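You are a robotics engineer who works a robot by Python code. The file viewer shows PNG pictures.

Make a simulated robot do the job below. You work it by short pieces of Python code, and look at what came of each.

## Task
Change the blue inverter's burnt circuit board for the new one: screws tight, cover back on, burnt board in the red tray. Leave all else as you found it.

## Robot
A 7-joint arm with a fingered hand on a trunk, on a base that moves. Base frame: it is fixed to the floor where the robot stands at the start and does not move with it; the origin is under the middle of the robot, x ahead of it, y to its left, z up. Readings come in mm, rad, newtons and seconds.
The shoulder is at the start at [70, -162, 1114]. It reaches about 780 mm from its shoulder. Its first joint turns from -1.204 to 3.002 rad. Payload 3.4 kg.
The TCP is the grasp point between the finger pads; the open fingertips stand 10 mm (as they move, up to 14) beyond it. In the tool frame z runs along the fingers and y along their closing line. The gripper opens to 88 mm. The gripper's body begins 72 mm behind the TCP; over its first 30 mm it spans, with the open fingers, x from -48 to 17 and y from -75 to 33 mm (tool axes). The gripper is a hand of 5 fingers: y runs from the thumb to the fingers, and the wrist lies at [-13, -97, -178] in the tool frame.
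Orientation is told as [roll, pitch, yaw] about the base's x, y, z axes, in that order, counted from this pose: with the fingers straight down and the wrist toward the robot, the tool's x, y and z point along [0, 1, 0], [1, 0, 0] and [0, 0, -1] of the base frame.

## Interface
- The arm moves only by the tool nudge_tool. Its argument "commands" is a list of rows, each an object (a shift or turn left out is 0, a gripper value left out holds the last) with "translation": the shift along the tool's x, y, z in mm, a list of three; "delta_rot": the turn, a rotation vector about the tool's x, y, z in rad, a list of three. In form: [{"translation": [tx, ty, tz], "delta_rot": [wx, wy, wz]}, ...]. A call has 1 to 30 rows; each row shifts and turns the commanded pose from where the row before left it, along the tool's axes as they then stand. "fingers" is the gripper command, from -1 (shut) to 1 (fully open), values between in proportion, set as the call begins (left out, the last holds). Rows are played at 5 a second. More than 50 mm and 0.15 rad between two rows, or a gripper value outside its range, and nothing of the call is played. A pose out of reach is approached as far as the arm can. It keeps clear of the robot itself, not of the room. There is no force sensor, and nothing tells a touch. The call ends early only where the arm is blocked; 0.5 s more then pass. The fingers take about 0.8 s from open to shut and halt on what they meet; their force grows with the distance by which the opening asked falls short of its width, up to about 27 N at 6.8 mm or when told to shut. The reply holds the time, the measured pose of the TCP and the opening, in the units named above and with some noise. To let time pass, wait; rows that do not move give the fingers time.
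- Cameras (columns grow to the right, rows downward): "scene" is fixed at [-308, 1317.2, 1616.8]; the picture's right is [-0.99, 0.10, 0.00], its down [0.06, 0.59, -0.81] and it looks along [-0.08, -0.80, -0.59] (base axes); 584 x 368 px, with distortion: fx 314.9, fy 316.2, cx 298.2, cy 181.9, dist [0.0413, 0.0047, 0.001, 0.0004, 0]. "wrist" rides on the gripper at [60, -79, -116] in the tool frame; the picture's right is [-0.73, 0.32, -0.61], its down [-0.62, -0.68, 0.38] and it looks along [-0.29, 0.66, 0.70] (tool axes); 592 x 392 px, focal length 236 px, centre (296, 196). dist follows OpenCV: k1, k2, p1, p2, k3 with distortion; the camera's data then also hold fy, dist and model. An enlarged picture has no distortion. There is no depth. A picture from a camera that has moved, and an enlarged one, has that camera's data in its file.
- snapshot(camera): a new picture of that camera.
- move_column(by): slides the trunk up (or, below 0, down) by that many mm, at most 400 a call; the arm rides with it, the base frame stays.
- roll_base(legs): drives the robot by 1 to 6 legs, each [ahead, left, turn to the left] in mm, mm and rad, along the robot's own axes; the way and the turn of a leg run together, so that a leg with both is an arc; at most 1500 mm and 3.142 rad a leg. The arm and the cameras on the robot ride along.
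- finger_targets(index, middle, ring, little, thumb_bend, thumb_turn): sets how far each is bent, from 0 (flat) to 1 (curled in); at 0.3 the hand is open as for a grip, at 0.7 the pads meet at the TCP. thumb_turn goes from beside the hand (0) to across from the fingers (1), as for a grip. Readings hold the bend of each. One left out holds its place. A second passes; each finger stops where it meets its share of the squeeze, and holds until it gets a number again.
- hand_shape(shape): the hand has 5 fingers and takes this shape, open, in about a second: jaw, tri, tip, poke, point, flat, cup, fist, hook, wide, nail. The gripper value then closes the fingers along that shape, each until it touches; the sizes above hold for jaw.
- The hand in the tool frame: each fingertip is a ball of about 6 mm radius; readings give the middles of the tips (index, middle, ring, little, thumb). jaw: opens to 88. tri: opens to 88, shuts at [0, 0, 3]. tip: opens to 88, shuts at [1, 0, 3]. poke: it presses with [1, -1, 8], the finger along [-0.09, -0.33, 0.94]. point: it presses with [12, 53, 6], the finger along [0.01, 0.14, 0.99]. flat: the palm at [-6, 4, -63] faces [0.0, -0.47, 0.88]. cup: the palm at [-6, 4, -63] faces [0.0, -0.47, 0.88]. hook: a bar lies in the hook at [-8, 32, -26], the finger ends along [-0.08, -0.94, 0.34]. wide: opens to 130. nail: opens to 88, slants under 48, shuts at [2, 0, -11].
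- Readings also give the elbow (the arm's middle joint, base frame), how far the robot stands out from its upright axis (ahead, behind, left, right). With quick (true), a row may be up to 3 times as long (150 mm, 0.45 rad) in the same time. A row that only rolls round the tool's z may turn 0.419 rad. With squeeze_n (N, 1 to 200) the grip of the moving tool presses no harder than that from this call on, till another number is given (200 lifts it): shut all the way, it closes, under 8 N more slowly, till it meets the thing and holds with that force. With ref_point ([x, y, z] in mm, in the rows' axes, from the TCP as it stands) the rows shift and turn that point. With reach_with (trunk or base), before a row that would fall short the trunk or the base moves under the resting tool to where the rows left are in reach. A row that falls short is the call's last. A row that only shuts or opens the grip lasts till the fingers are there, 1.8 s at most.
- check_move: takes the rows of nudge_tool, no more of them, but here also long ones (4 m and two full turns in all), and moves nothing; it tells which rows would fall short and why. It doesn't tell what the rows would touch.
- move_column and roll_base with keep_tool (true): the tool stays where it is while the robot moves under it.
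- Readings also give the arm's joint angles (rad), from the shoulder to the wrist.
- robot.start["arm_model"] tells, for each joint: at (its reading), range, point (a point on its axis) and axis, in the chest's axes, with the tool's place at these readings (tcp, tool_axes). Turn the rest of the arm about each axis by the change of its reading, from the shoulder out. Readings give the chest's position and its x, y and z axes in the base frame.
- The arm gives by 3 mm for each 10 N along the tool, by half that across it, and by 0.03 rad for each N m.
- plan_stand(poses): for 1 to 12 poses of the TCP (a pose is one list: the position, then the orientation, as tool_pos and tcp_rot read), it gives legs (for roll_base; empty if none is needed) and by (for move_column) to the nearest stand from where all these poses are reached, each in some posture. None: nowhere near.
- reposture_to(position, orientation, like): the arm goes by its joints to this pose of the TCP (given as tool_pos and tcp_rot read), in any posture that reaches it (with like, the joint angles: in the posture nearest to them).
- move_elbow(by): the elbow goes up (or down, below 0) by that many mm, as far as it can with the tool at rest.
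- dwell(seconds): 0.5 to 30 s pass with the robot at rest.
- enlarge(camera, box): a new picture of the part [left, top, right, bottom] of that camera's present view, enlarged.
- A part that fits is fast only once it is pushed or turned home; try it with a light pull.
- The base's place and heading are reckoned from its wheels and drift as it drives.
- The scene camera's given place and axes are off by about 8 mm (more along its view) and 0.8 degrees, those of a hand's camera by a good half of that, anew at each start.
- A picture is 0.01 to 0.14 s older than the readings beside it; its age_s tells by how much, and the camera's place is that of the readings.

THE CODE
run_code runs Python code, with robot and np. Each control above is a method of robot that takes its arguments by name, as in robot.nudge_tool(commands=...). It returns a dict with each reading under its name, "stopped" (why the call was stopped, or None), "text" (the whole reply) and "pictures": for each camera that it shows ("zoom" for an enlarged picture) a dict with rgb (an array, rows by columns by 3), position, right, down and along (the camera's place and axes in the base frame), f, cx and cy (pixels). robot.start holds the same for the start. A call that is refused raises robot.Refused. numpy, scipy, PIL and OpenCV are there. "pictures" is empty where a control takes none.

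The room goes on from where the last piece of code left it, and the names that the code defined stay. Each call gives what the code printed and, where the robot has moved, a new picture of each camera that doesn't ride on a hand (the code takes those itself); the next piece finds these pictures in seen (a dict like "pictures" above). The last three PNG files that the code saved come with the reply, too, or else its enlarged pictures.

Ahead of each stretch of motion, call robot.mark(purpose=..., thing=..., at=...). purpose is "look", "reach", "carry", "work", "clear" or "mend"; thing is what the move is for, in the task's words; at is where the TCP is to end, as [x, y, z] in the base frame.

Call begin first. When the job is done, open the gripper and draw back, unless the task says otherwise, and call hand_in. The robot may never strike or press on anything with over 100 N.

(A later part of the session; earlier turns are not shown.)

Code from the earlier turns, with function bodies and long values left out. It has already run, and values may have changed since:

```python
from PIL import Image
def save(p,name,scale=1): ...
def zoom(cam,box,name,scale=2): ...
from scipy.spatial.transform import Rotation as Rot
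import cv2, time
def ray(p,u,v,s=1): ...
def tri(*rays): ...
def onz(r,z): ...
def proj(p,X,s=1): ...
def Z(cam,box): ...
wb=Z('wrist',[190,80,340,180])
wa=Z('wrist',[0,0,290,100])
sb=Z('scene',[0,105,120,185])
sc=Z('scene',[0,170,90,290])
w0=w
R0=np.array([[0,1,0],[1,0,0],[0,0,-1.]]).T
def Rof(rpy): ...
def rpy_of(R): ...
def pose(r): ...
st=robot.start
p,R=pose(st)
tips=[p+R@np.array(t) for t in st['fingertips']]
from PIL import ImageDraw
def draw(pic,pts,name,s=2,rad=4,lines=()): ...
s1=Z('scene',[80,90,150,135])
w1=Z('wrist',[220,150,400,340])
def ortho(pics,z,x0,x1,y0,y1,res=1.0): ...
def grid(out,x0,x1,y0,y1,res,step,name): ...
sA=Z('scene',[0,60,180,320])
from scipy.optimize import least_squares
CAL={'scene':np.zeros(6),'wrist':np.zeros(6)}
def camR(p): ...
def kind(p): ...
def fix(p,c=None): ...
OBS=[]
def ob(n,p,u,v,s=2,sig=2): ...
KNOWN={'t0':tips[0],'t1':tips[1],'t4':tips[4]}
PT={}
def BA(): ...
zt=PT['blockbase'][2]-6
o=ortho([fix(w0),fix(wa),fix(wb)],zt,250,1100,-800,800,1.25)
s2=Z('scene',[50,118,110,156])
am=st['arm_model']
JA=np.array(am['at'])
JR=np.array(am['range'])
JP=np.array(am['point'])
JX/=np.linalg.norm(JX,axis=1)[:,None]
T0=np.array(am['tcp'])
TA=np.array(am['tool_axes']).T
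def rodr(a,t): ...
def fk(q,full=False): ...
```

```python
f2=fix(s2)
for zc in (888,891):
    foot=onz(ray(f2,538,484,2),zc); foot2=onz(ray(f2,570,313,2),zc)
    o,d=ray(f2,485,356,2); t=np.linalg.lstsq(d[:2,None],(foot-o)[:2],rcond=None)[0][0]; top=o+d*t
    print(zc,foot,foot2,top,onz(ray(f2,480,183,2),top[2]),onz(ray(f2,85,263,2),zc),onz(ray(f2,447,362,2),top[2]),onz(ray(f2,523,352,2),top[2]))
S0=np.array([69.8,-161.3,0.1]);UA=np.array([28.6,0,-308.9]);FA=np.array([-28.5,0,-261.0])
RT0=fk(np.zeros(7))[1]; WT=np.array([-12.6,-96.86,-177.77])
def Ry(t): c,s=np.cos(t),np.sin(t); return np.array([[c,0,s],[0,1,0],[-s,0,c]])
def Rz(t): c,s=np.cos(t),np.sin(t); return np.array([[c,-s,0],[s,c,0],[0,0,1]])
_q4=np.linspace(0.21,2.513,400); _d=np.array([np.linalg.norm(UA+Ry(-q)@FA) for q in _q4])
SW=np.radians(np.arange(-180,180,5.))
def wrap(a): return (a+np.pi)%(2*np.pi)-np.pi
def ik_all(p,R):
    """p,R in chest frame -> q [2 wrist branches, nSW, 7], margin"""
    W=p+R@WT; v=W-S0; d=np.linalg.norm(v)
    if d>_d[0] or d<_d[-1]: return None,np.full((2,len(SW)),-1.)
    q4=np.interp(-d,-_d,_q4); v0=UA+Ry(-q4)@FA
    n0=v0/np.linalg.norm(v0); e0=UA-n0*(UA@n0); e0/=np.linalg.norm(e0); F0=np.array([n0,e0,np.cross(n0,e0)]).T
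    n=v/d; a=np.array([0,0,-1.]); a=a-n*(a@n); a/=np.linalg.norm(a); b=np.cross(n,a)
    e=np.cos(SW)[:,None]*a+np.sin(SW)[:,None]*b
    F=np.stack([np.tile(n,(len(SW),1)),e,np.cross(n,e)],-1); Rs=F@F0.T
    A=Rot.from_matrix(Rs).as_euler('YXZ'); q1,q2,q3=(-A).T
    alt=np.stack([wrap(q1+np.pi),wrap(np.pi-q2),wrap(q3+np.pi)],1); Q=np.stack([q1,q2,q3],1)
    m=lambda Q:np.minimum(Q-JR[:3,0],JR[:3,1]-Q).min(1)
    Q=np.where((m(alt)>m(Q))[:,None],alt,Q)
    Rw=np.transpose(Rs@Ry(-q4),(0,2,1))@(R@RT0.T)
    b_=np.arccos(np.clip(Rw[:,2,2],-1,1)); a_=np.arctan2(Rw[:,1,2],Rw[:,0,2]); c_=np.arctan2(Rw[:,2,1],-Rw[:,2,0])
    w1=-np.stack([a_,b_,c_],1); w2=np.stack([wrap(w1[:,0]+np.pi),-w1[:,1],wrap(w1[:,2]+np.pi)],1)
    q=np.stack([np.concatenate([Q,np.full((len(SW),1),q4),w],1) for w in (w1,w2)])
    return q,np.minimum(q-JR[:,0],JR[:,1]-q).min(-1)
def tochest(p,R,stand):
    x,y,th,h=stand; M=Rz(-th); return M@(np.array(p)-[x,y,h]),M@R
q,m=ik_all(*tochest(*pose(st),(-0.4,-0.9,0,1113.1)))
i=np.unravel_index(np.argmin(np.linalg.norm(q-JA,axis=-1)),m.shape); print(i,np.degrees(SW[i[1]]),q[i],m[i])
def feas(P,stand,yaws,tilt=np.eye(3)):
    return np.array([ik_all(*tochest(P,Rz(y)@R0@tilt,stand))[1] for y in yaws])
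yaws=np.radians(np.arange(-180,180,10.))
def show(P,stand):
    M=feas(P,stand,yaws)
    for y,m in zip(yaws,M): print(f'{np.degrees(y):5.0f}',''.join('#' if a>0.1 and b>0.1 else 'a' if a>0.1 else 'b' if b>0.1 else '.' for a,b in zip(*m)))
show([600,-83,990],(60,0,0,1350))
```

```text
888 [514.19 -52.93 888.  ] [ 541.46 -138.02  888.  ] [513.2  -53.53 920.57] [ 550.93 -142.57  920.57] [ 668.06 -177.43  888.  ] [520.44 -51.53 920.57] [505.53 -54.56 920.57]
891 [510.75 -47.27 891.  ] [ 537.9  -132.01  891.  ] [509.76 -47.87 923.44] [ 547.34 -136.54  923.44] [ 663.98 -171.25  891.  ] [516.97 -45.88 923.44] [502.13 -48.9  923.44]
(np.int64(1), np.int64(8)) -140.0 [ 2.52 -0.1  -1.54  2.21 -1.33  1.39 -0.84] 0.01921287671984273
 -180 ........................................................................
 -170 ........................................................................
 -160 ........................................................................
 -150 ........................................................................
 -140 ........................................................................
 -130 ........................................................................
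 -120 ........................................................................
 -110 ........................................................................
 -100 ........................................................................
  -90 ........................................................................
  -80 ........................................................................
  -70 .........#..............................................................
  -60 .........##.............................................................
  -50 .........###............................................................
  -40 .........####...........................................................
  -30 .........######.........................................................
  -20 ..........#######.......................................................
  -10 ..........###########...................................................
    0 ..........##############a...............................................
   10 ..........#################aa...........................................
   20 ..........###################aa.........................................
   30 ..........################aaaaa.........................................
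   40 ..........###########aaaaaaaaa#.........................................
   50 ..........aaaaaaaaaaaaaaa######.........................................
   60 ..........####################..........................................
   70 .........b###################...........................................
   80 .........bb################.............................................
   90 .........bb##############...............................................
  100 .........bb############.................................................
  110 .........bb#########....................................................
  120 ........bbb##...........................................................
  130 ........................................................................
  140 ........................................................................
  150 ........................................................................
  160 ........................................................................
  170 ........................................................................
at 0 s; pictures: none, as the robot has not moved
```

```python
def yawrange(P,stand,mm=0.08):
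    M=feas(P,stand,yaws).max((1,2))>mm
    if M.all(): return 360,0
    if not M.any(): return 0,0
    k=np.argmin(M); Mr=np.roll(M,-k); best=(0,0);run=0
    for i,a in enumerate(Mr):
        run=run+1 if a else 0
        if run>best[0]: best=(run,i)
    return (best[0]-1)*10, int(np.degrees(yaws[(best[1]-best[0]+1+k)%len(yaws)]).round())
tg=[(600,-83,990),(473,-136,990),(631,-158,990),(765,-170,990)]
c7,s7=np.cos(np.radians(7.3)),np.sin(np.radians(7.3))
def uv(u,v): return np.array([u*c7-v*s7,u*s7+v*c7])
t=time.time()
for th in (0,30,60):
  for v in (-100,50):
    for h in (1200,1320,1430):
        b=uv(80,v); stand=(b[0],b[1],np.radians(th),h)
        print(th,v,h,[yawrange(P,stand) for P in tg])
print(time.time()-t)
s3=Z('scene',[90,130,300,330]); save(s3,'z1.png',2)
```

```text
0 -100 1200 [(190, -60), (140, 50), (190, -70), (120, -60)]
0 -100 1320 [(210, -70), (310, 0), (200, -80), (100, -50)]
0 -100 1430 [(190, -70), (300, -30), (180, -80), (0, 0)]
0 50 1200 [(190, -70), (130, 20), (170, -70), (90, -60)]
0 50 1320 [(200, -80), (190, -20), (180, -80), (70, -50)]
0 50 1430 [(210, -100), (320, -50), (180, -100), (0, 0)]
30 -100 1200 [(180, -20), (130, 90), (200, -60), (180, -90)]
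30 -100 1320 [(190, -20), (170, 60), (170, -20), (180, -90)]
30 -100 1430 [(280, -100), (300, -30), (290, -140), (130, -70)]
30 50 1200 [(290, -150), (210, 50), (250, -140), (160, -100)]
30 50 1320 [(300, -160), (270, 20), (270, -150), (140, -90)]
30 50 1430 [(320, -160), (360, 0), (250, -140), (100, -70)]
60 -100 1200 [(290, 30), (130, 100), (320, -170), (200, -110)]
60 -100 1320 [(360, 0), (210, 60), (360, 0), (210, -120)]
60 -100 1430 [(360, 0), (330, -30), (360, 0), (170, -100)]
60 50 1200 [(310, -180), (230, 20), (260, -160), (170, -110)]
60 50 1320 [(360, 0), (290, -10), (280, -170), (160, -110)]
60 50 1430 [(360, 0), (360, 0), (250, -160), (100, -80)]
2.917926788330078
at 0 s; pictures: z1.png
```

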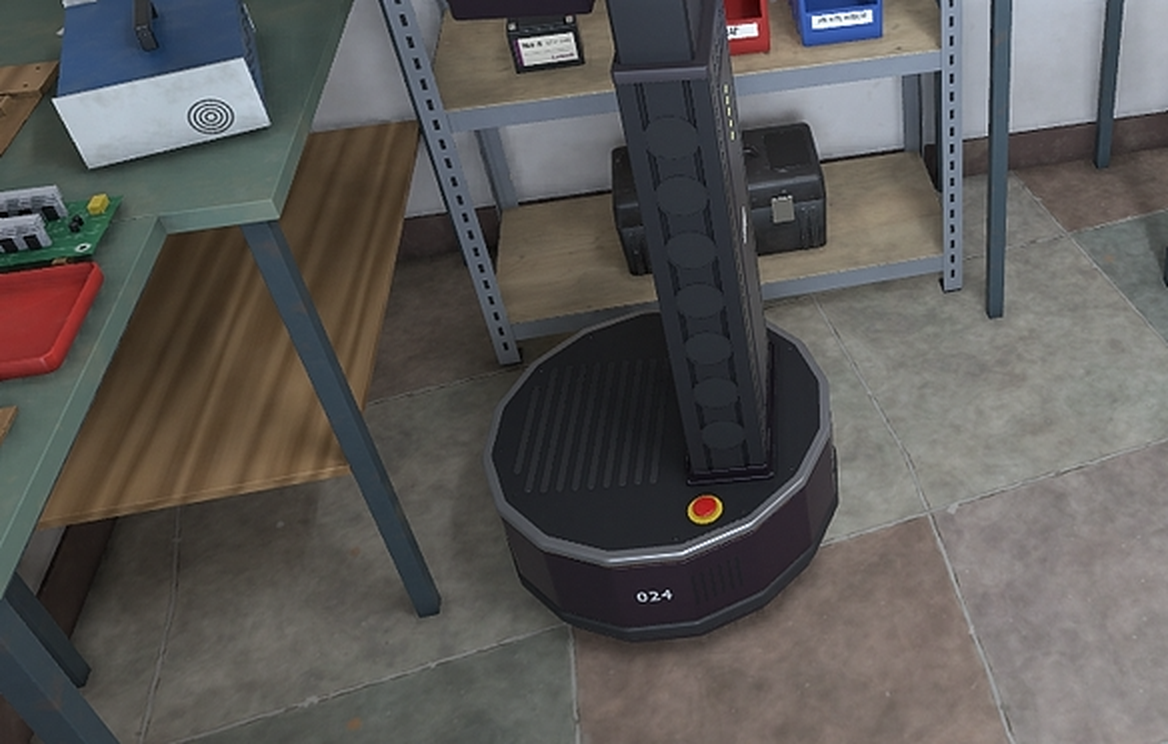

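```python
f3=fix(s3)
def touv(P): return np.array([P[0]*c7+P[1]*s7,-P[0]*s7+P[1]*c7])
for n,a,z in [('leg foot L',(418,617),0),('leg foot R',(440,612),0),('leg foot back',(440,595),0),('shelving foot',(520,362),0),('shelving foot2',(945,291),0),('side leg',(88,684),0),('lower shelf',(420,122),330),('lower shelf',(420,122),230),('lower shelf2',(366,400),330),('lower shelf2',(366,400),230),('shelf3',(345,466),230),('shelf3',(345,466),330),('base button',(705,510),240)]:
    P=onz(ray(f3,*a,s=2),z); print(n,P,touv(P))
P_=[(600,-83,990),(473,-136,990),(631,-158,990),(765,-170,990)]
for th in (30,45,60):
  for v in (0,100):
    b=uv(85,v)
    for h in (1150,1300):
        stand=(b[0],b[1],np.radians(th),h)
        print(th,v,h,'handle',yawrange((530,-95,915),stand),'park',yawrange((770,20,910),stand),'tray',yawrange((570,350,840),stand),'driver',yawrange((740,350,990),stand),[yawrange(P,stand) for P in P_])
```

```text
leg foot L [389.99 145.98   0.  ] [405.38  95.24]
leg foot R [358.64 140.83   0.  ] [373.63  94.12]
leg foot back [365.72 109.73   0.  ] [376.7   62.37]
shelving foot [ 334.98 -400.26    0.  ] [ 281.4  -439.58]
shelving foot2 [-489.1 -511.8    0. ] [-550.17 -445.5 ]
side leg [838.51 205.45   0.  ] [857.81  97.24]
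lower shelf [ 516.08 -750.26  330.  ] [ 416.57 -809.75]
lower shelf [ 580.92 -911.04  230.  ] [ 460.45 -977.47]
lower shelf2 [410.61   4.3  330.  ] [407.83 -47.91]
lower shelf2 [467.19 -97.45 230.  ] [ 451.02 -156.02]
shelf3 [460.23  36.99 230.  ] [461.2  -21.79]
shelf3 [404.15 128.98 330.  ] [417.26  76.58]
base button [-75.93 187.34 240.  ] [-51.51 195.47]
30 0 1150 handle (210, 40) park (170, -80) tray (140, -20) driver (0, 0) [(200, -60), (180, 70), (250, -140), (170, -100)]
30 0 1300 handle (250, -10) park (130, -60) tray (90, 0) driver (0, 0) [(200, -50), (230, 50), (280, -150), (170, -100)]
30 100 1150 handle (290, 10) park (170, -90) tray (190, -40) driver (90, -20) [(260, -140), (230, 30), (230, -140), (150, -100)]
30 100 1300 handle (360, 0) park (130, -70) tray (160, -40) driver (70, -10) [(300, -170), (290, 0), (250, -150), (130, -90)]
45 0 1150 handle (230, 50) park (190, -90) tray (180, -30) driver (80, -10) [(290, -150), (180, 60), (260, -150), (180, -110)]
45 0 1300 handle (360, 0) park (160, -80) tray (130, -20) driver (60, 0) [(360, 0), (220, 40), (330, -180), (190, -110)]
45 100 1150 handle (290, 0) park (190, -100) tray (190, -30) driver (130, -40) [(260, -150), (250, 10), (230, -140), (150, -100)]
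45 100 1300 handle (360, 0) park (160, -90) tray (210, -70) driver (120, -40) [(360, 0), (290, -10), (260, -160), (140, -100)]
60 0 1150 handle (230, 40) park (200, -100) tray (190, -30) driver (120, -30) [(140, 0), (180, 50), (260, -150), (180, -110)]
60 0 1300 handle (360, 0) park (180, -90) tray (180, -50) driver (110, -30) [(360, 0), (230, 30), (330, 170), (190, -120)]
60 100 1150 handle (320, -20) park (190, -110) tray (170, 0) driver (160, -60) [(260, -160), (270, -10), (230, -150), (140, -100)]
60 100 1300 handle (360, 0) park (170, -100) tray (270, -100) driver (160, -60) [(360, 0), (360, 0), (250, -160), (130, -100)]
at 0 s; pictures: none, as the robot has not moved
```

```python
b=uv(85,50); stand=(b[0],b[1],np.radians(55),1300); print(stand)
def show2(Ps,stand,step=15):
    ys=np.radians(np.arange(-180,180,step))
    Ms=[feas(P,stand,ys) for P in Ps]
    for i,y in enumerate(ys): print(f'{np.degrees(y):5.0f}',' | '.join(''.join('#' if a>0.08 and b>0.08 else 'a' if a>0.08 else 'b' if b>0.08 else '.' for a,b in list(zip(*M[i]))[:48:2]) for M in Ms))
show2([(530,-95,915),(530,-95,1030),(770,20,1030),(770,20,910),(740,350,990)],stand)
show2(P_+[(570,350,840)],stand)
```

```text
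(np.float64(77.957797190085), np.float64(60.39521386061628), np.float64(0.9599310885968813), 1300)
 -180 bb####.................. | bbb##................... | ........................ | ........................ | ........................
 -165 bbb###.................. | bbb##................... | ........................ | ........................ | ........................
 -150 bbb###.................. | bbbb#................... | ........................ | ........................ | ........................
 -135 bbbb#................... | bbbbb................... | ........................ | ........................ | ........................
 -120 bbbbb................... | bbbbb................... | ........................ | ........................ | ........................
 -105 ##bbb................... | bbbbb................... | ........................ | ........................ | ........................
  -90 .##bb..................# | bbbbb................... | ........................ | ....#................... | ........................
  -75 .#bbb.................## | #bbbb................... | #####................... | ....###...............## | ........................
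  -60 ##bb..................aa | ........................ | ######.................. | ....####.............### | ........................
  -45 a.b##................aa# | ........................ | #######................# | .....####...........#### | ........................
  -30 ..aa...................a | ........................ | #########..............a | .....#######......a###aa | ....####..............##
  -15 .aaa......aaaaa......... | ........................ | ###########............. | .....#######aaaaaaaaaaa# | .....####............###
    0 ##aa......####aa........ | ........................ | .############........... | .....#########aaaaaaaaa# | .....######.........####
   15 ####..a...#aaa#......... | b##aaa.....#............ | ##a###########.......... | .....########aaaaaaaaaaa | .....#########a...aaaaaa
   30 ####aa#...a###.......... | b###a.......a........... | ###ba#####aaaa.......... | .....###aaaaaa#####..... | .....##########aaaaaa###
   45 #####a#...####.......... | bbb###.................. | ###bb#########.......... | ....b#############...... | .....#########aaaaaaaaa#
   60 bbb#b###..###........... | b###b##................. | ###bb#########.......... | ....bb##########........ | .....aaaaaaaaa####a....a
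   75 bb#bb###..##............ | ###bb###................ | ###bbb######............ | ..#bbb#########......... | .....#############......
   90 b#bbb####.#............. | ##bbb#####.............. | ..bb..####.............. | ........................ | ....bb############......
  105 b#bb######.............. | #bbbb####............... | ........................ | ........................ | ........................
  120 bbbb#####............... | bbbb####................ | ........................ | ........................ | ........................
  135 bbb#####................ | bbbb###................. | ........................ | ........................ | ........................
  150 bbb####................. | bbb###.................. | ........................ | ........................ | ........................
  165 bb####.................. | bb###................... | ........................ | ........................ | ........................
 -180 bbb#.................... | bb####.................. | ........................ | ........................ | ........................
 -165 bbbb.................... | bb###................... | b#...................... | ........................ | ........................
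 -150 #bbb.................... | bbb##................... | ###..................... | ........................ | ........................
 -135 #bbb.................... | bb###................... | ####.................... | ........................ | ........................
 -120 ##bbb................... | #####................... | ####.................... | ........................ | ........................
 -105 #bbbb................... | ###bb................... | #####................... | ........................ | ........................
  -90 bbbbb................... | ###b.................... | #####................... | .#####.................# | ........................
  -75 bbb##................... | ........................ | ######.................# | #######...............## | ........................
  -60 bbb##................... | ........................ | b######................a | #########............### | ....#...................
  -45 bb####.................. | ........................ | b#######................ | ###########..........aaa | .....#..................
  -30 ..######................ | ........................ | .aa########............. | ##############.......a## | .....##.................
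  -15 .aaaa######............. | ........................ | .aaa######.##........... | #a##############.......# | .....###............##..
    0 baaaaa####.##........... | ........................ | bbaaa####..##a.......... | ############aaaa........ | .....####.........####..
   15 b##aaa####.##........... | ###........aa........... | #bb#a####..aaa.......... | ###b###aaaaa####........ | .....#####aaaaaaaa####..
   30 bb##a####a.aaa.......... | ###........##........... | ####b#####.###.......... | ###bb##########......... | .....####aaaaaaaaaaaaa..
   45 bb##b#####.##........... | bbb#.......#............ | ####b########........... | ###bbb########.......... | .....aaaaaaaaaaaaaaaaa..
   60 ####b########........... | bb#b.......#............ | ###bb#######............ | ##bbbb#####............. | .....aa#######aaaaaaaaa.
   75 ###bb#######............ | b#bb#................... | ##bbb######............. | ........................ | .....a#####aaa#####aaaaa
   90 ##bbb######............. | b#bb##.................. | ##bbb####............... | ........................ | ....###############.....
  105 ##bbb####............... | bbbb###................. | #bbbb##................. | ........................ | ....bb###########.......
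  120 #bbb####................ | bbb#####................ | ........................ | ........................ | ....bb##########........
  135 bbbb##.................. | bbb####................. | ........................ | ........................ | ....bb########..........
  150 bbb##................... | bb####.................. | ........................ | ........................ | ........................
  165 bbb#.................... | bb####.................. | ........................ | ........................ | ........................
at 0 s; pictures: none, as the robot has not moved
```

```python
def nopt(P,yaw,stand,mm=0.1):
    m=ik_all(*tochest(P,Rz(np.radians(yaw))@R0,stand))[1][:, :30]
    return int((m.max(0)>mm).sum())
for th in (25,35,45):
  for v in (50,100,150):
    b=uv(85,v)
    for h in (1200,1300):
        stand=(b[0],b[1],np.radians(th),h)
        print(th,v,h,'cover',[nopt(P,y,stand) for P,y in [((530,-95,915),22),((530,-95,1030),22),((770,20,1030),7),((770,20,910),7)]],
          'board',[nopt(P,y,stand) for P,y in [((552,-147,850),112),((552,-147,970),112),((575,197,840),97),((570,350,840),97)]],
          'driver',yawrange((740,380,990),stand),[yawrange(P,stand) for P in P_])
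```

```text
25 50 1200 cover [23, 0, 13, 18] board [6, 15, 18, 21] driver (0, 0) [(290, -150), (210, 50), (250, -140), (160, -100)]
25 50 1300 cover [19, 22, 16, 21] board [12, 15, 21, 21] driver (0, 0) [(300, -160), (260, 30), (260, -150), (150, -90)]
25 100 1200 cover [25, 17, 16, 19] board [5, 13, 17, 21] driver (30, 10) [(270, -150), (240, 30), (240, -140), (140, -90)]
25 100 1300 cover [24, 24, 17, 21] board [11, 13, 21, 21] driver (0, 0) [(290, -160), (290, 0), (250, -150), (130, -90)]
25 150 1200 cover [25, 19, 18, 19] board [2, 6, 16, 20] driver (70, -10) [(260, -150), (280, 0), (220, -140), (120, -90)]
25 150 1300 cover [26, 25, 18, 22] board [6, 1, 20, 21] driver (50, 0) [(270, -160), (360, 0), (230, -140), (100, -80)]
35 50 1200 cover [24, 0, 17, 15] board [15, 15, 17, 21] driver (40, 10) [(300, -160), (200, 50), (260, -150), (170, -100)]
35 50 1300 cover [24, 24, 19, 21] board [13, 17, 21, 21] driver (0, 0) [(320, -180), (240, 30), (270, -160), (160, -100)]
35 100 1200 cover [25, 16, 19, 22] board [14, 13, 15, 20] driver (90, -20) [(290, -160), (240, 20), (250, -150), (150, -100)]
35 100 1300 cover [23, 25, 23, 21] board [12, 15, 21, 21] driver (60, 0) [(310, -170), (280, 0), (250, -150), (140, -100)]
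35 150 1200 cover [25, 17, 20, 27] board [10, 0, 15, 18] driver (110, -30) [(270, -160), (290, -10), (220, -140), (120, -90)]
35 150 1300 cover [29, 25, 27, 21] board [8, 11, 21, 21] driver (90, -20) [(290, -170), (360, 0), (230, -150), (110, -90)]
45 50 1200 cover [22, 0, 19, 25] board [17, 14, 16, 20] driver (90, -10) [(330, -180), (210, 40), (270, -160), (170, -110)]
45 50 1300 cover [20, 21, 23, 21] board [15, 16, 22, 21] driver (60, 0) [(360, 0), (250, 20), (290, -170), (170, -110)]
45 100 1200 cover [19, 0, 22, 27] board [14, 11, 15, 19] driver (120, -30) [(300, -170), (250, 10), (240, -150), (160, -110)]
45 100 1300 cover [25, 19, 26, 21] board [14, 14, 21, 21] driver (100, -20) [(360, 0), (290, -10), (260, -160), (140, -100)]
45 150 1200 cover [17, 0, 24, 29] board [9, 0, 13, 18] driver (140, -50) [(270, -160), (300, -20), (230, -150), (130, -100)]
45 150 1300 cover [24, 16, 28, 21] board [0, 9, 20, 22] driver (130, -40) [(300, -180), (360, 0), (230, -150), (110, -90)]
at 0 s; pictures: none, as the robot has not moved
```

```python
LAST={}
def upd(r):
    global LAST
    LAST=r
    return r
def brief(r=None):
    r=r or LAST
    print('t',r['time_s'],'pos',r['tool_pos'],'rpy',np.degrees(r['tcp_rot']),'w',r['width'],'q',r['joint angles'],'stopped',r['stopped'])
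b=uv(80,85); th=np.radians(45)
d=(Rz(-th/2)[:2,:2]@(b-[-1,1.1]))/(np.sin(th/2)/(th/2))
robot.mark(purpose='reach',thing='cover',at=[530,-95,915])
r=upd(robot.move_column(by=187)); brief()
r=upd(robot.roll_base(legs=[[float(d[0]),float(d[1]),float(th)]])); print(r['text'])
wA=robot.snapshot(camera='wrist')['pictures']['wrist']; save(wA,'w.png',2)
```

```text
t 2.9 pos [244.2, 121.3, 1246.7] rpy [0.   0.17 0.06] w 87.4 q [2.505, -0.105, -1.529, 2.22, -1.333, 1.407, -0.829] stopped None
time_s: 5.2
tool_pos: [150.3, 353.7, 1247.2]
tcp_rot: [0.0, 0.001, 0.801]
width: 87.4
shape: jaw
bend: [0.3, 0.3, 0.3, 0.3, 0.3, 0.97]
fingertips: [[5.1, 49.2, 2.2], [-8.6, 49.8, 3.0], [-23.1, 49.6, 0.4], [-36.1, 47.3, -15.7], [0.2, -49.6, 0.6]]
joint angles: [2.506, -0.105, -1.527, 2.218, -1.332, 1.407, -0.831]
elbow: [312.9, 203.8, 1547.8]
trunk travel left (down, up): [-787.0, 153.0]
robot x, y, heading: [64.1, 90.1, 0.804]
stands out: [324.0, 261.0, 261.0, 261.0]
chest position: [67.8, 93.8, 1299.7]
chest axes: [[0.6954, 0.7186, -0.0008], [-0.7186, 0.6954, -0.0004], [0.0002, 0.0008, 1.0]]
at 5 s; pictures: scene, w.png
```

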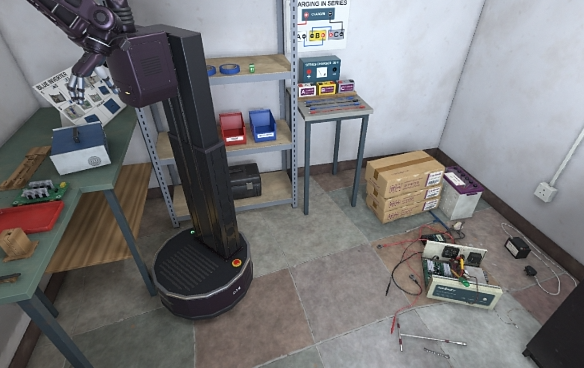

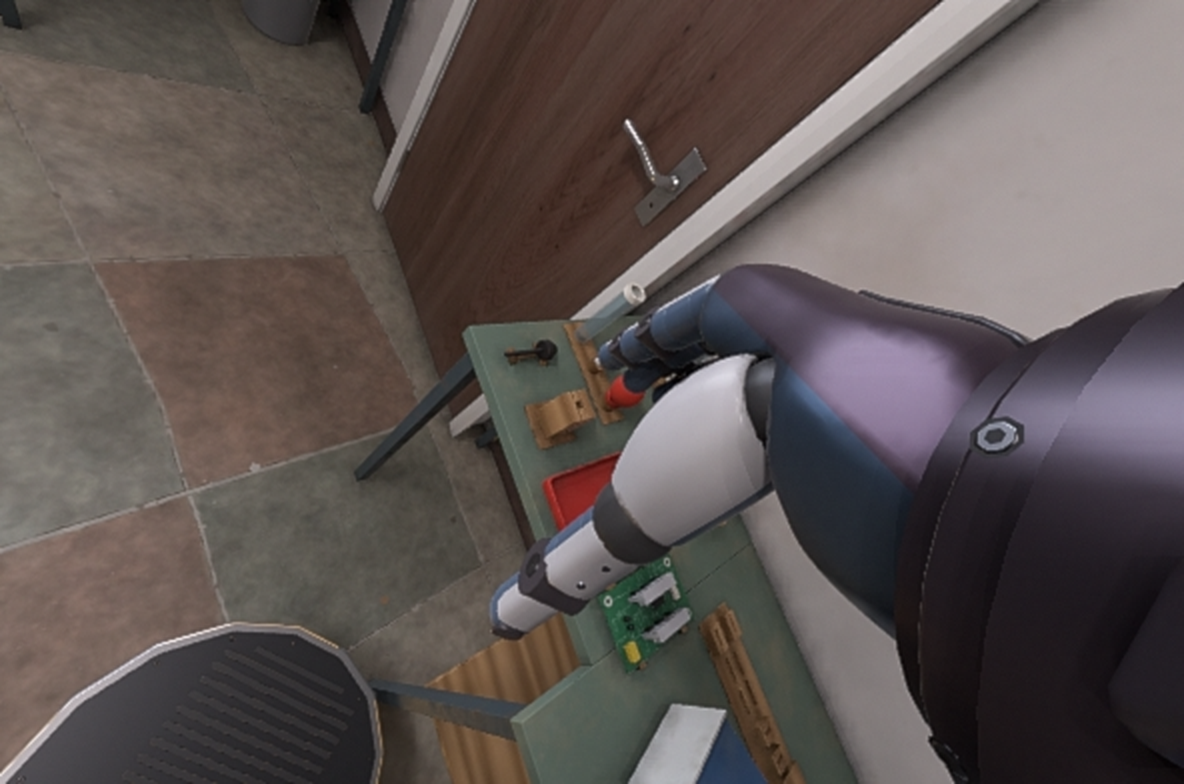

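```python
wA1=Z('wrist',[225,135,335,235]); save(wA1,'z1.png',2)
wA2=Z('wrist',[250,265,420,392]); save(wA2,'z2.png',2)
s4=Z('scene',[28,58,128,130]); save(s4,'z3.png',2)
from scipy.spatial.transform import Slerp
def RY(deg): return Rz(np.radians(deg))@R0
def rows_from(p0,R_0,poses):
    rows=[]
    for p1,R1 in poses:
        rows.append({'translation':[float(x) for x in R_0.T@(p1-p0)],'delta_rot':[float(x) for x in Rot.from_matrix(R_0.T@R1).as_rotvec()]})
        p0,R_0=p1,R1
    return rows
def interp(p0,R_0,way,step=40,rstep=0.12):
    out=[]
    for wp in way:
        p1,R1=np.array(wp[0],float),wp[1]; s_=wp[2] if len(wp)>2 else step
        rv=Rot.from_matrix(R_0.T@R1).as_rotvec()
        n=max(1,int(np.ceil(max(np.linalg.norm(p1-p0)/s_,np.linalg.norm(rv)/rstep)-1e-9)))
        for k in range(1,n+1): out.append((p0+(p1-p0)*k/n,R_0@Rot.from_rotvec(rv*k/n).as_matrix()))
        p0,R_0=p1,R1
    return out
CMD=list(pose(LAST))
def check(way):
    r=robot.check_move(commands=rows_from(*CMD,[(np.array(w_[0],float),w_[1]) for w_ in way])); print(r['text'])
check([((340,150,1130),RY(35)),((470,-60,1020),RY(22.5)),((530,-95,970),RY(22.5)),((530,-95,915),RY(22.5)),((530,-95,1030),RY(22.5)),((770,20,1030),RY(7)),((770,20,910),RY(7))])
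```

```text
would fall short: row 1, 2, 3, 4, 5, 6, 7 (row 1: the arm would meet the robot's body; short by 263.0 mm and 0.157 rad; another posture of the arm reaches the last pose; with reach_with the robot looks for a place from which the rows are in reach)
fingertips at the last pose, as now bent (base frame): [[819.0, 31.0, 908.0], [822.0, 17.0, 907.0], [823.0, 3.0, 910.0], [823.0, -10.0, 926.0], [721.0, 14.0, 909.0]]
at 5 s; pictures: scene, z1.png, z2.png, z3.png
```

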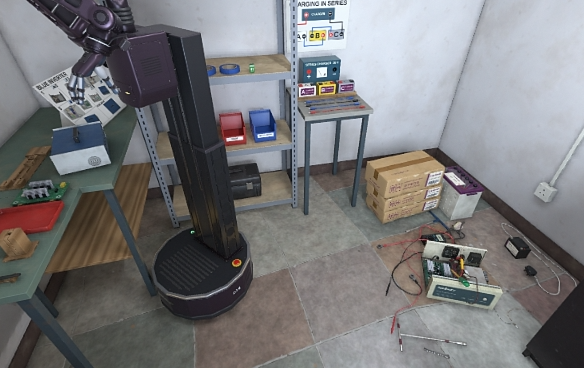

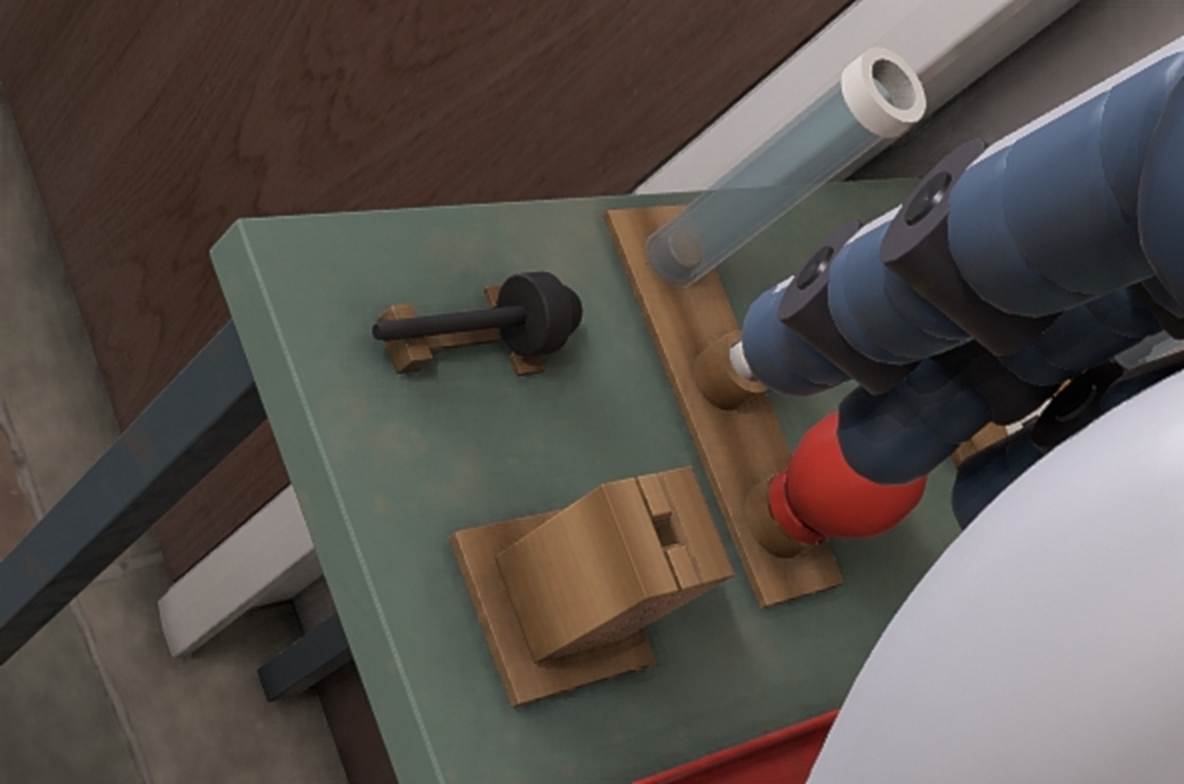

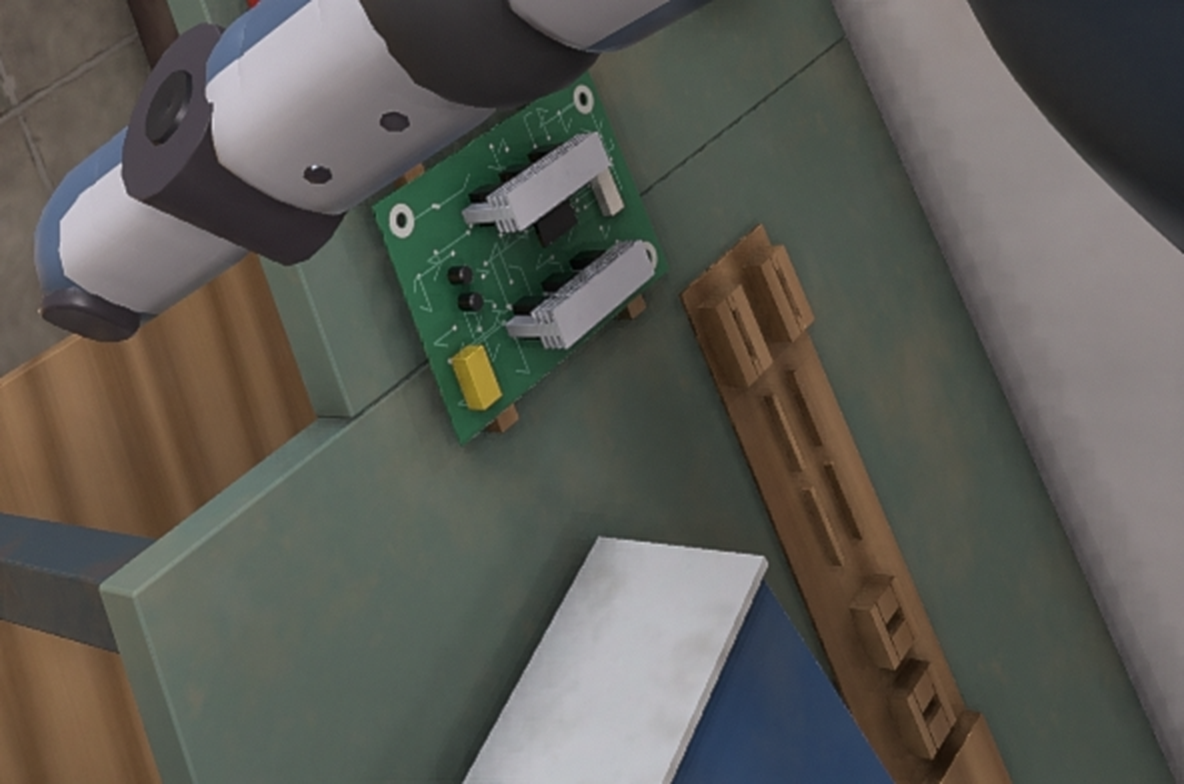

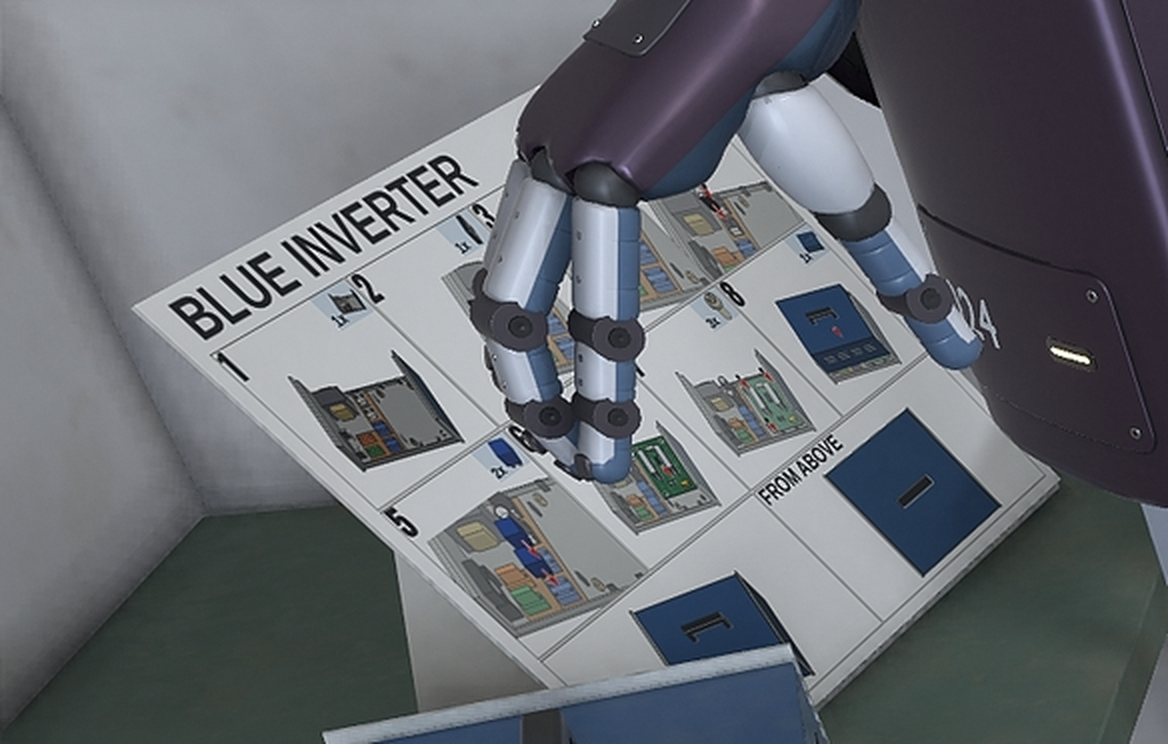

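```python
def stand_now():
    c=LAST['chest position']; a=np.array(LAST['chest axes']); return (c[0],c[1],np.arctan2(a[0][1],a[0][0]),c[2])
def mapway(way,stand=None,mm=0.05):
    stand=stand or stand_now()
    for p_,R_ in way:
        m=ik_all(*tochest(np.array(p_,float),R_,stand))[1]
        print(np.round(p_),np.round(np.degrees(rpy_of(R_))),''.join('#' if a>mm and b>mm else 'a' if a>mm else 'b' if b>mm else '.' for a,b in list(zip(*m))[:44]))
way=[((400,360,1100),RY(35)),((520,180,1040),RY(28)),((535,-20,1000),RY(22.5)),((530,-95,960),RY(22.5)),((530,-95,915),RY(22.5)),((530,-95,1025),RY(22.5)),((770,20,1025),RY(7)),((770,20,910),RY(7))]
mapway(interp(*CMD,way,step=80))
check(way)
```

```text
[ 213.  355. 1210.] [-0.  0. 43.] ..#######...................................
[ 275.  357. 1174.] [-0.  0. 40.] .#########..................................
[ 338.  358. 1137.] [-0.  0. 38.] ..#########.................................
[ 400.  360. 1100.] [ 0.  0. 35.] .......######...............................
[ 440.  300. 1080.] [ 0.  0. 33.] ..........###...............................
[ 480.  240. 1060.] [ 0.  0. 30.] ............................................
[ 520.  180. 1040.] [ 0.  0. 28.] ............................................
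[ 525.  113. 1027.] [ 0.  0. 26.] ............................................
[ 530.   47. 1013.] [ 0.  0. 24.] ............................................
[ 535.  -20. 1000.] [ 0.  0. 23.] #####aaaaaaa##############..................
[532. -58. 980.] [ 0.  0. 23.] #######aaaaa###########aaaa.................
[530. -95. 960.] [ 0.  0. 23.] ########aaa#######..aaaaaa##................
[530. -95. 915.] [ 0.  0. 23.] ########aaaa######.aaaaaa#####..............
[530. -95. 970.] [ 0.  0. 23.] #######aaaa#######..aaaaaaa.................
[ 530.  -95. 1025.] [ 0.  0. 23.] bb#####aaa########....aaa...................
[ 590.  -66. 1025.] [ 0.  0. 19.] bbb###aaa################a..................
[ 650.  -38. 1025.] [ 0.  0. 15.] #bb#aaaa##################..................
[ 710.   -9. 1025.] [ 0.  0. 11.] #bbaaa####################..................
[ 770.   20. 1025.] [0. 0. 7.] ##a#########################................
[770.  20. 968.] [0. 0. 7.] .b.a######..##################aaaaa........a
[770.  20. 910.] [0. 0. 7.] .........#####################aaaaaaaaaaaaaa
every row is in reach
fingertips at the last pose, as now bent (base frame): [[819.0, 31.0, 908.0], [822.0, 17.0, 907.0], [823.0, 3.0, 910.0], [823.0, -10.0, 926.0], [721.0, 14.0, 909.0]]
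at 5 s; pictures: scene
```

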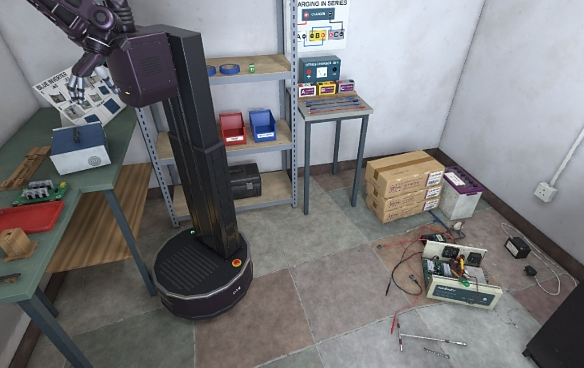

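```python
def play(poses,fingers=None,**kw):
    global CMD
    r=None
    for i in range(0,len(poses),30):
        ch=poses[i:i+30]
        a=dict(commands=rows_from(*CMD,ch),**kw)
        if fingers is not None: a['fingers']=fingers
        r=upd(robot.nudge_tool(**a))
        CMD=[ch[-1][0].copy(),ch[-1][1].copy()]
        if r['stopped']:
            print('STOPPED',r['text']); CMD=list(pose(r)); break
    p_,R_=pose(r); print('t',r['time_s'],'pos',r['tool_pos'],'err',p_-CMD[0],np.degrees(Rot.from_matrix(R_@CMD[1].T).as_rotvec()),'w',r['width'],'q',r['joint angles'],'h',r['chest position'][2])
    return r
def go(way,step=40,fingers=None,rstep=0.12,**kw):
    return play(interp(*CMD,way,step=step,rstep=rstep),fingers=fingers,**kw)
def snap(): return robot.snapshot(camera='wrist')['pictures']['wrist']
robot.mark(purpose='reach',thing='cover',at=[530,-95,915])
r=go([((400,360,1110),RY(35)),((530,290,1055),RY(28))],step=45)
print(r['text'], r['pictures'].keys())
wB=snap(); save(wB,'w.png',2)
```

```text
t 8.1 pos [532.8, 289.5, 1056.8] err [ 2.8 -0.5  1.8] [-0.21  0.02  0.08] w 87.8 q [1.95, 0.885, -2.318, 2.224, -2.354, 1.189, -1.25] h 1302.1
time_s: 8.1
tool_pos: [532.8, 289.5, 1056.8]
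tcp_rot: [-0.003, 0.002, 0.49]
width: 87.8
shape: jaw
bend: [0.3, 0.3, 0.3, 0.3, 0.3, 0.97]
fingertips: [[5.1, 49.2, 2.2], [-8.6, 49.8, 3.0], [-23.1, 49.6, 0.4], [-36.1, 47.3, -15.7], [0.2, -49.6, 0.6]]
joint angles: [1.95, 0.885, -2.318, 2.224, -2.354, 1.189, -1.25]
elbow: [536.8, 19.9, 1361.6]
joints allow a turn about the tool's z of: [1.571, -0.873]
trunk travel left (down, up): [-787.0, 153.0]
robot x, y, heading: [64.1, 90.1, 0.804]
stands out: [526.0, 261.0, 261.0, 462.0]
chest position: [70.3, 91.9, 1302.1]
chest axes: [[0.6954, 0.7186, -0.0007], [-0.7186, 0.6954, 0.0012], [0.0014, -0.0003, 1.0]] dict_keys([])
at 8 s; pictures: scene, w.png
```

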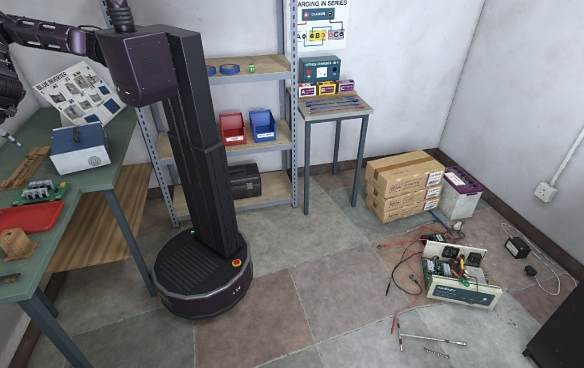

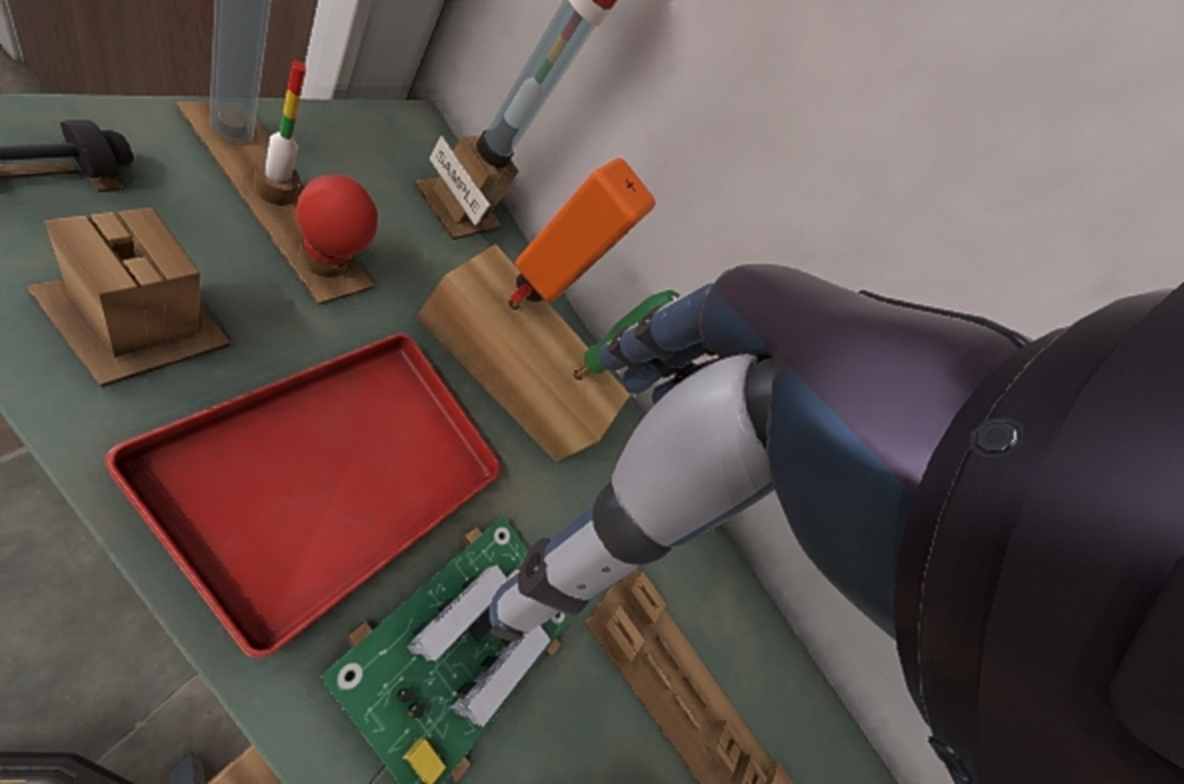

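```python
wB1=Z('wrist',[235,70,345,165]); save(wB1,'z1.png',2)
wB2=Z('wrist',[200,115,360,240]); save(wB2,'z2.png',2)
wB3=Z('wrist',[150,250,400,392]); save(wB3,'z3.png',2)
```

```text
at 8 s; pictures: z1.png, z2.png, z3.png
```

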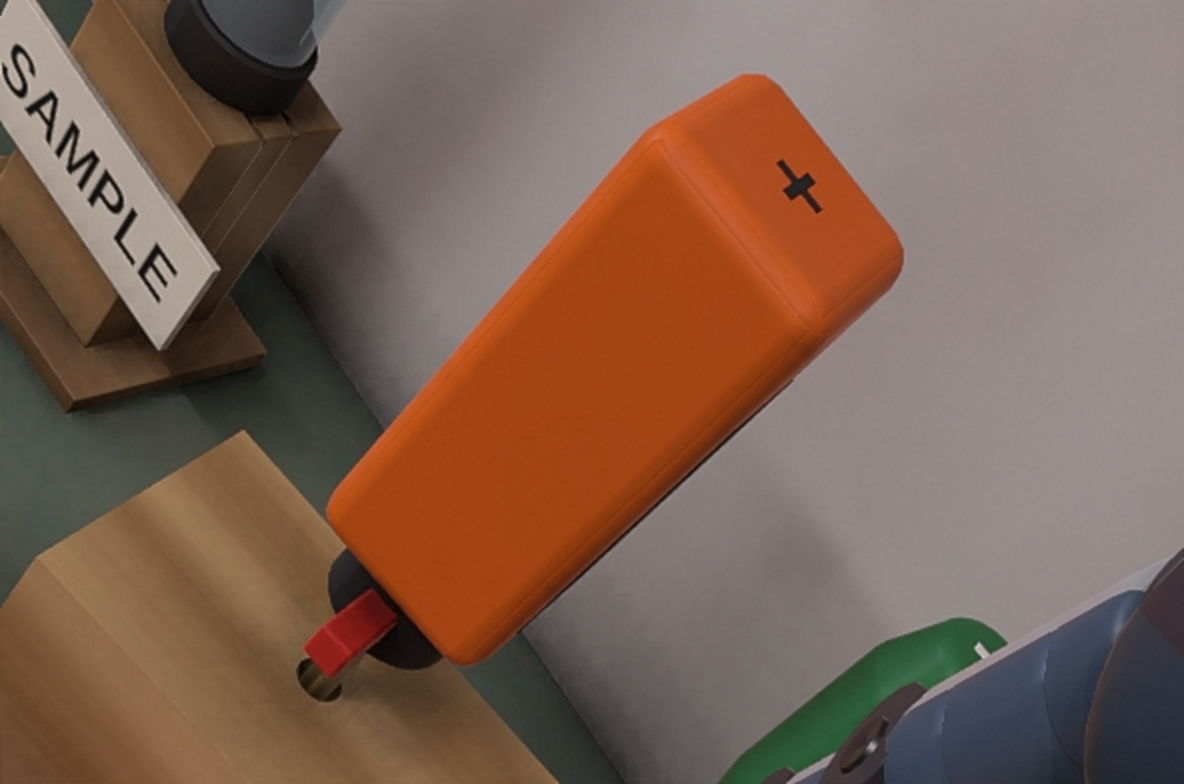

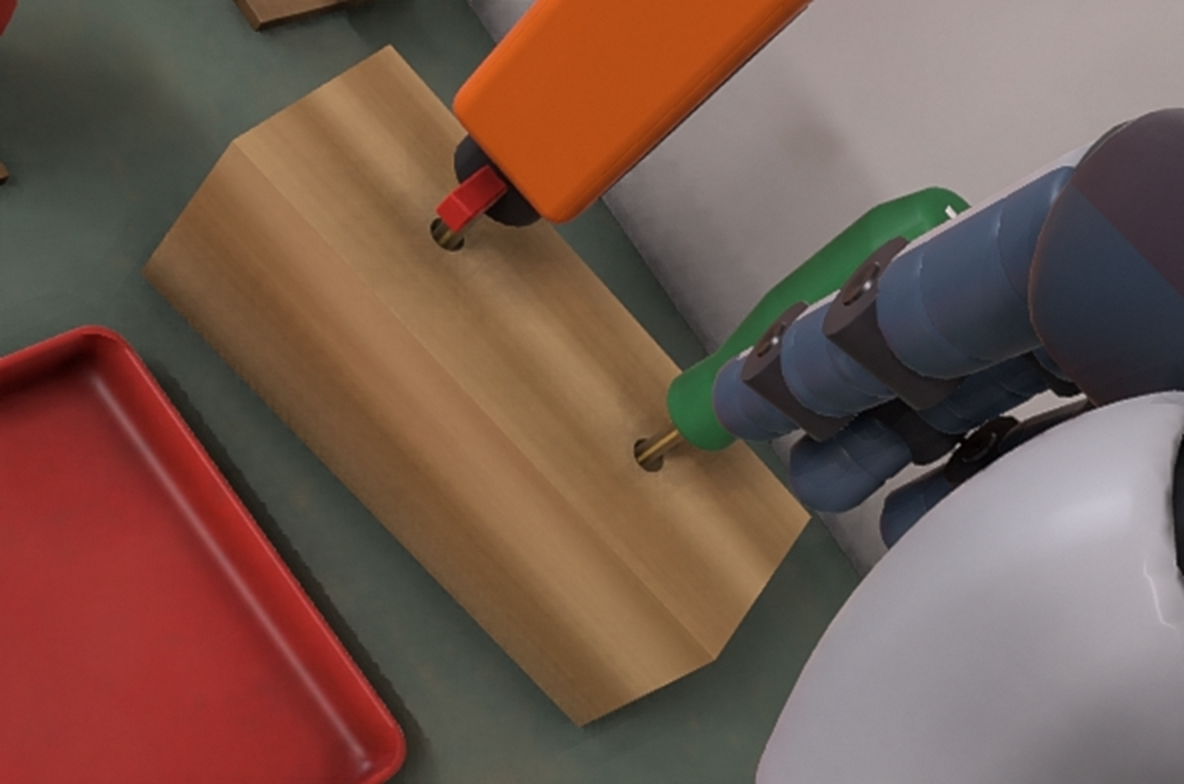

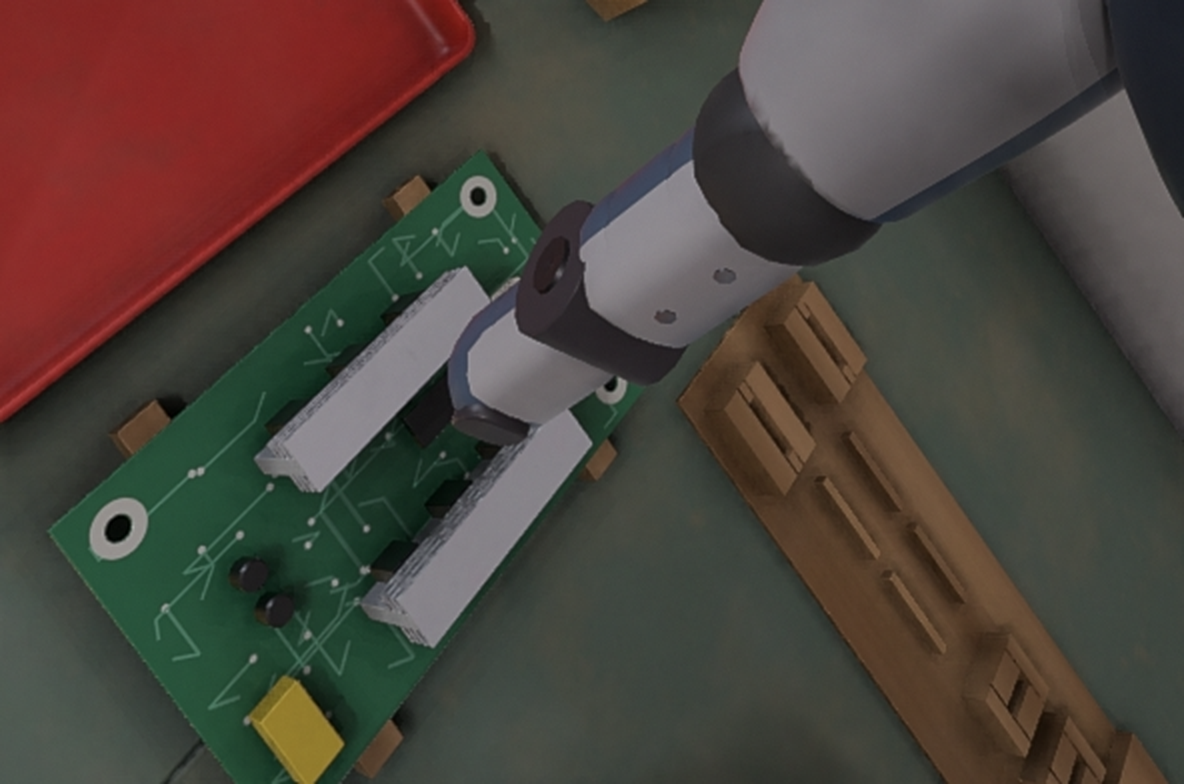

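```python
for P in [(575,130,1020),(550,0,995),(530,-95,965)]:
    pc=dict(wB); dR=RY(23)@pose(LAST)[1].T
    pc['position']=np.array(P)+dR@(np.array(wB['position'])-LAST['tool_pos'])
    for k in ('right','down','along'): pc[k]=dR@np.array(wB[k])
    print(P,proj(pc,(715,405,960)),proj(pc,(530,-95,921)),proj(pc,(765,-170,810)))
r=go([((575,130,1020),RY(24))],step=45)
wC=snap(); save(wC,'w.png',2)
```

```text
(575, 130, 1020) [208.21   2.3 ] [338.62 536.57] [373.97 351.04]
(550, 0, 995) [ 174.09 -104.4 ] [287.05 376.05] [351.87 281.52]
(530, -95, 965) [ 152.22 -196.7 ] [257.9  253.15] [340.81 228.19]
t 10.1 pos [577.7, 130.5, 1021.0] err [2.7 0.5 1. ] [ 0.11  0.17 -0.17] w 87.8 q [1.761, 1.567, -2.192, 2.32, -2.55, 1.093, -1.688] h 1299.9
at 10 s; pictures: scene, w.png
```

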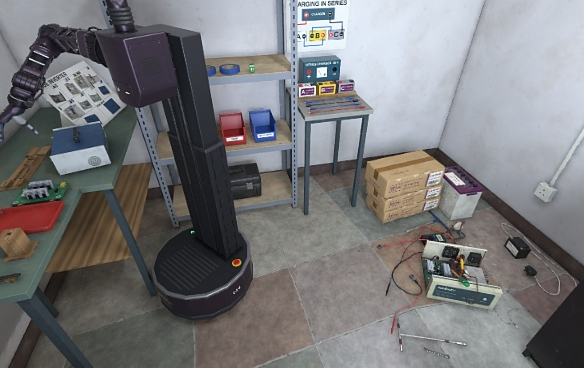

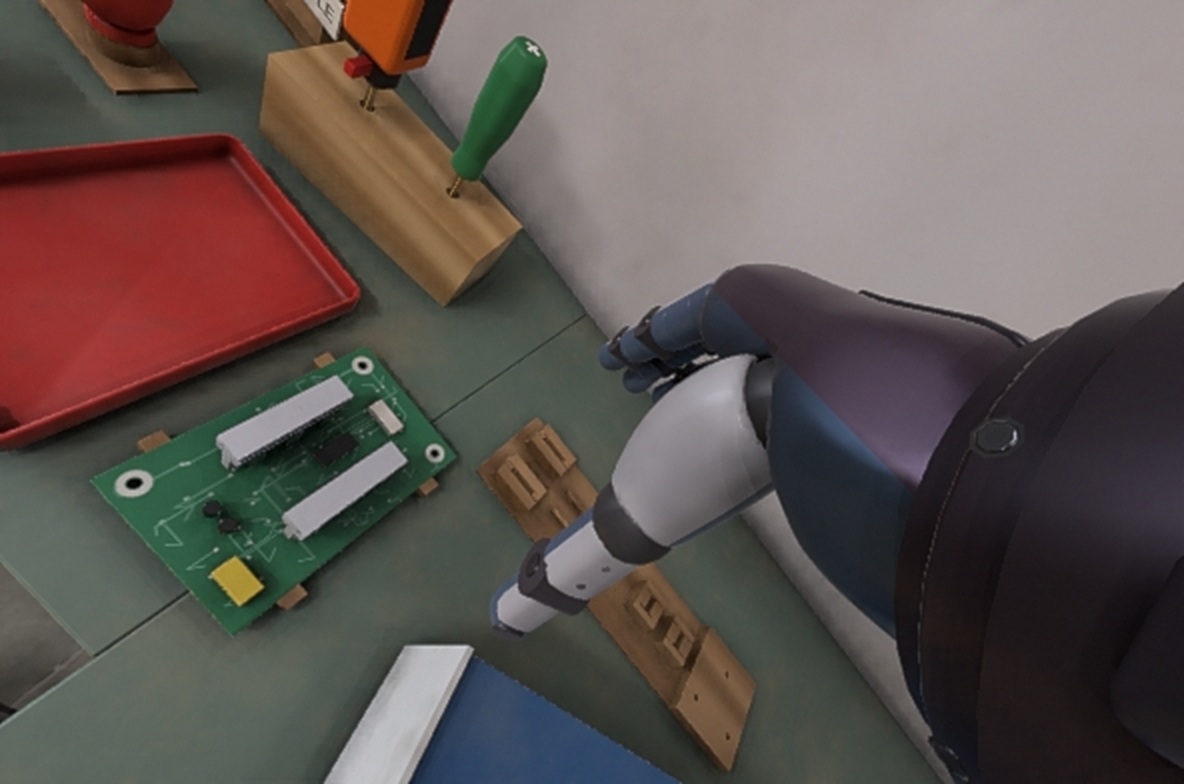

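```python
wC1=Z('wrist',[140,0,290,105]); save(wC1,'z1.png',2)
wC2=Z('wrist',[40,165,240,325]); save(wC2,'z2.png',2)
wC3=Z('wrist',[160,200,400,392]); save(wC3,'z3.png',2)
```

```text
at 10 s; pictures: z1.png, z2.png, z3.png
```

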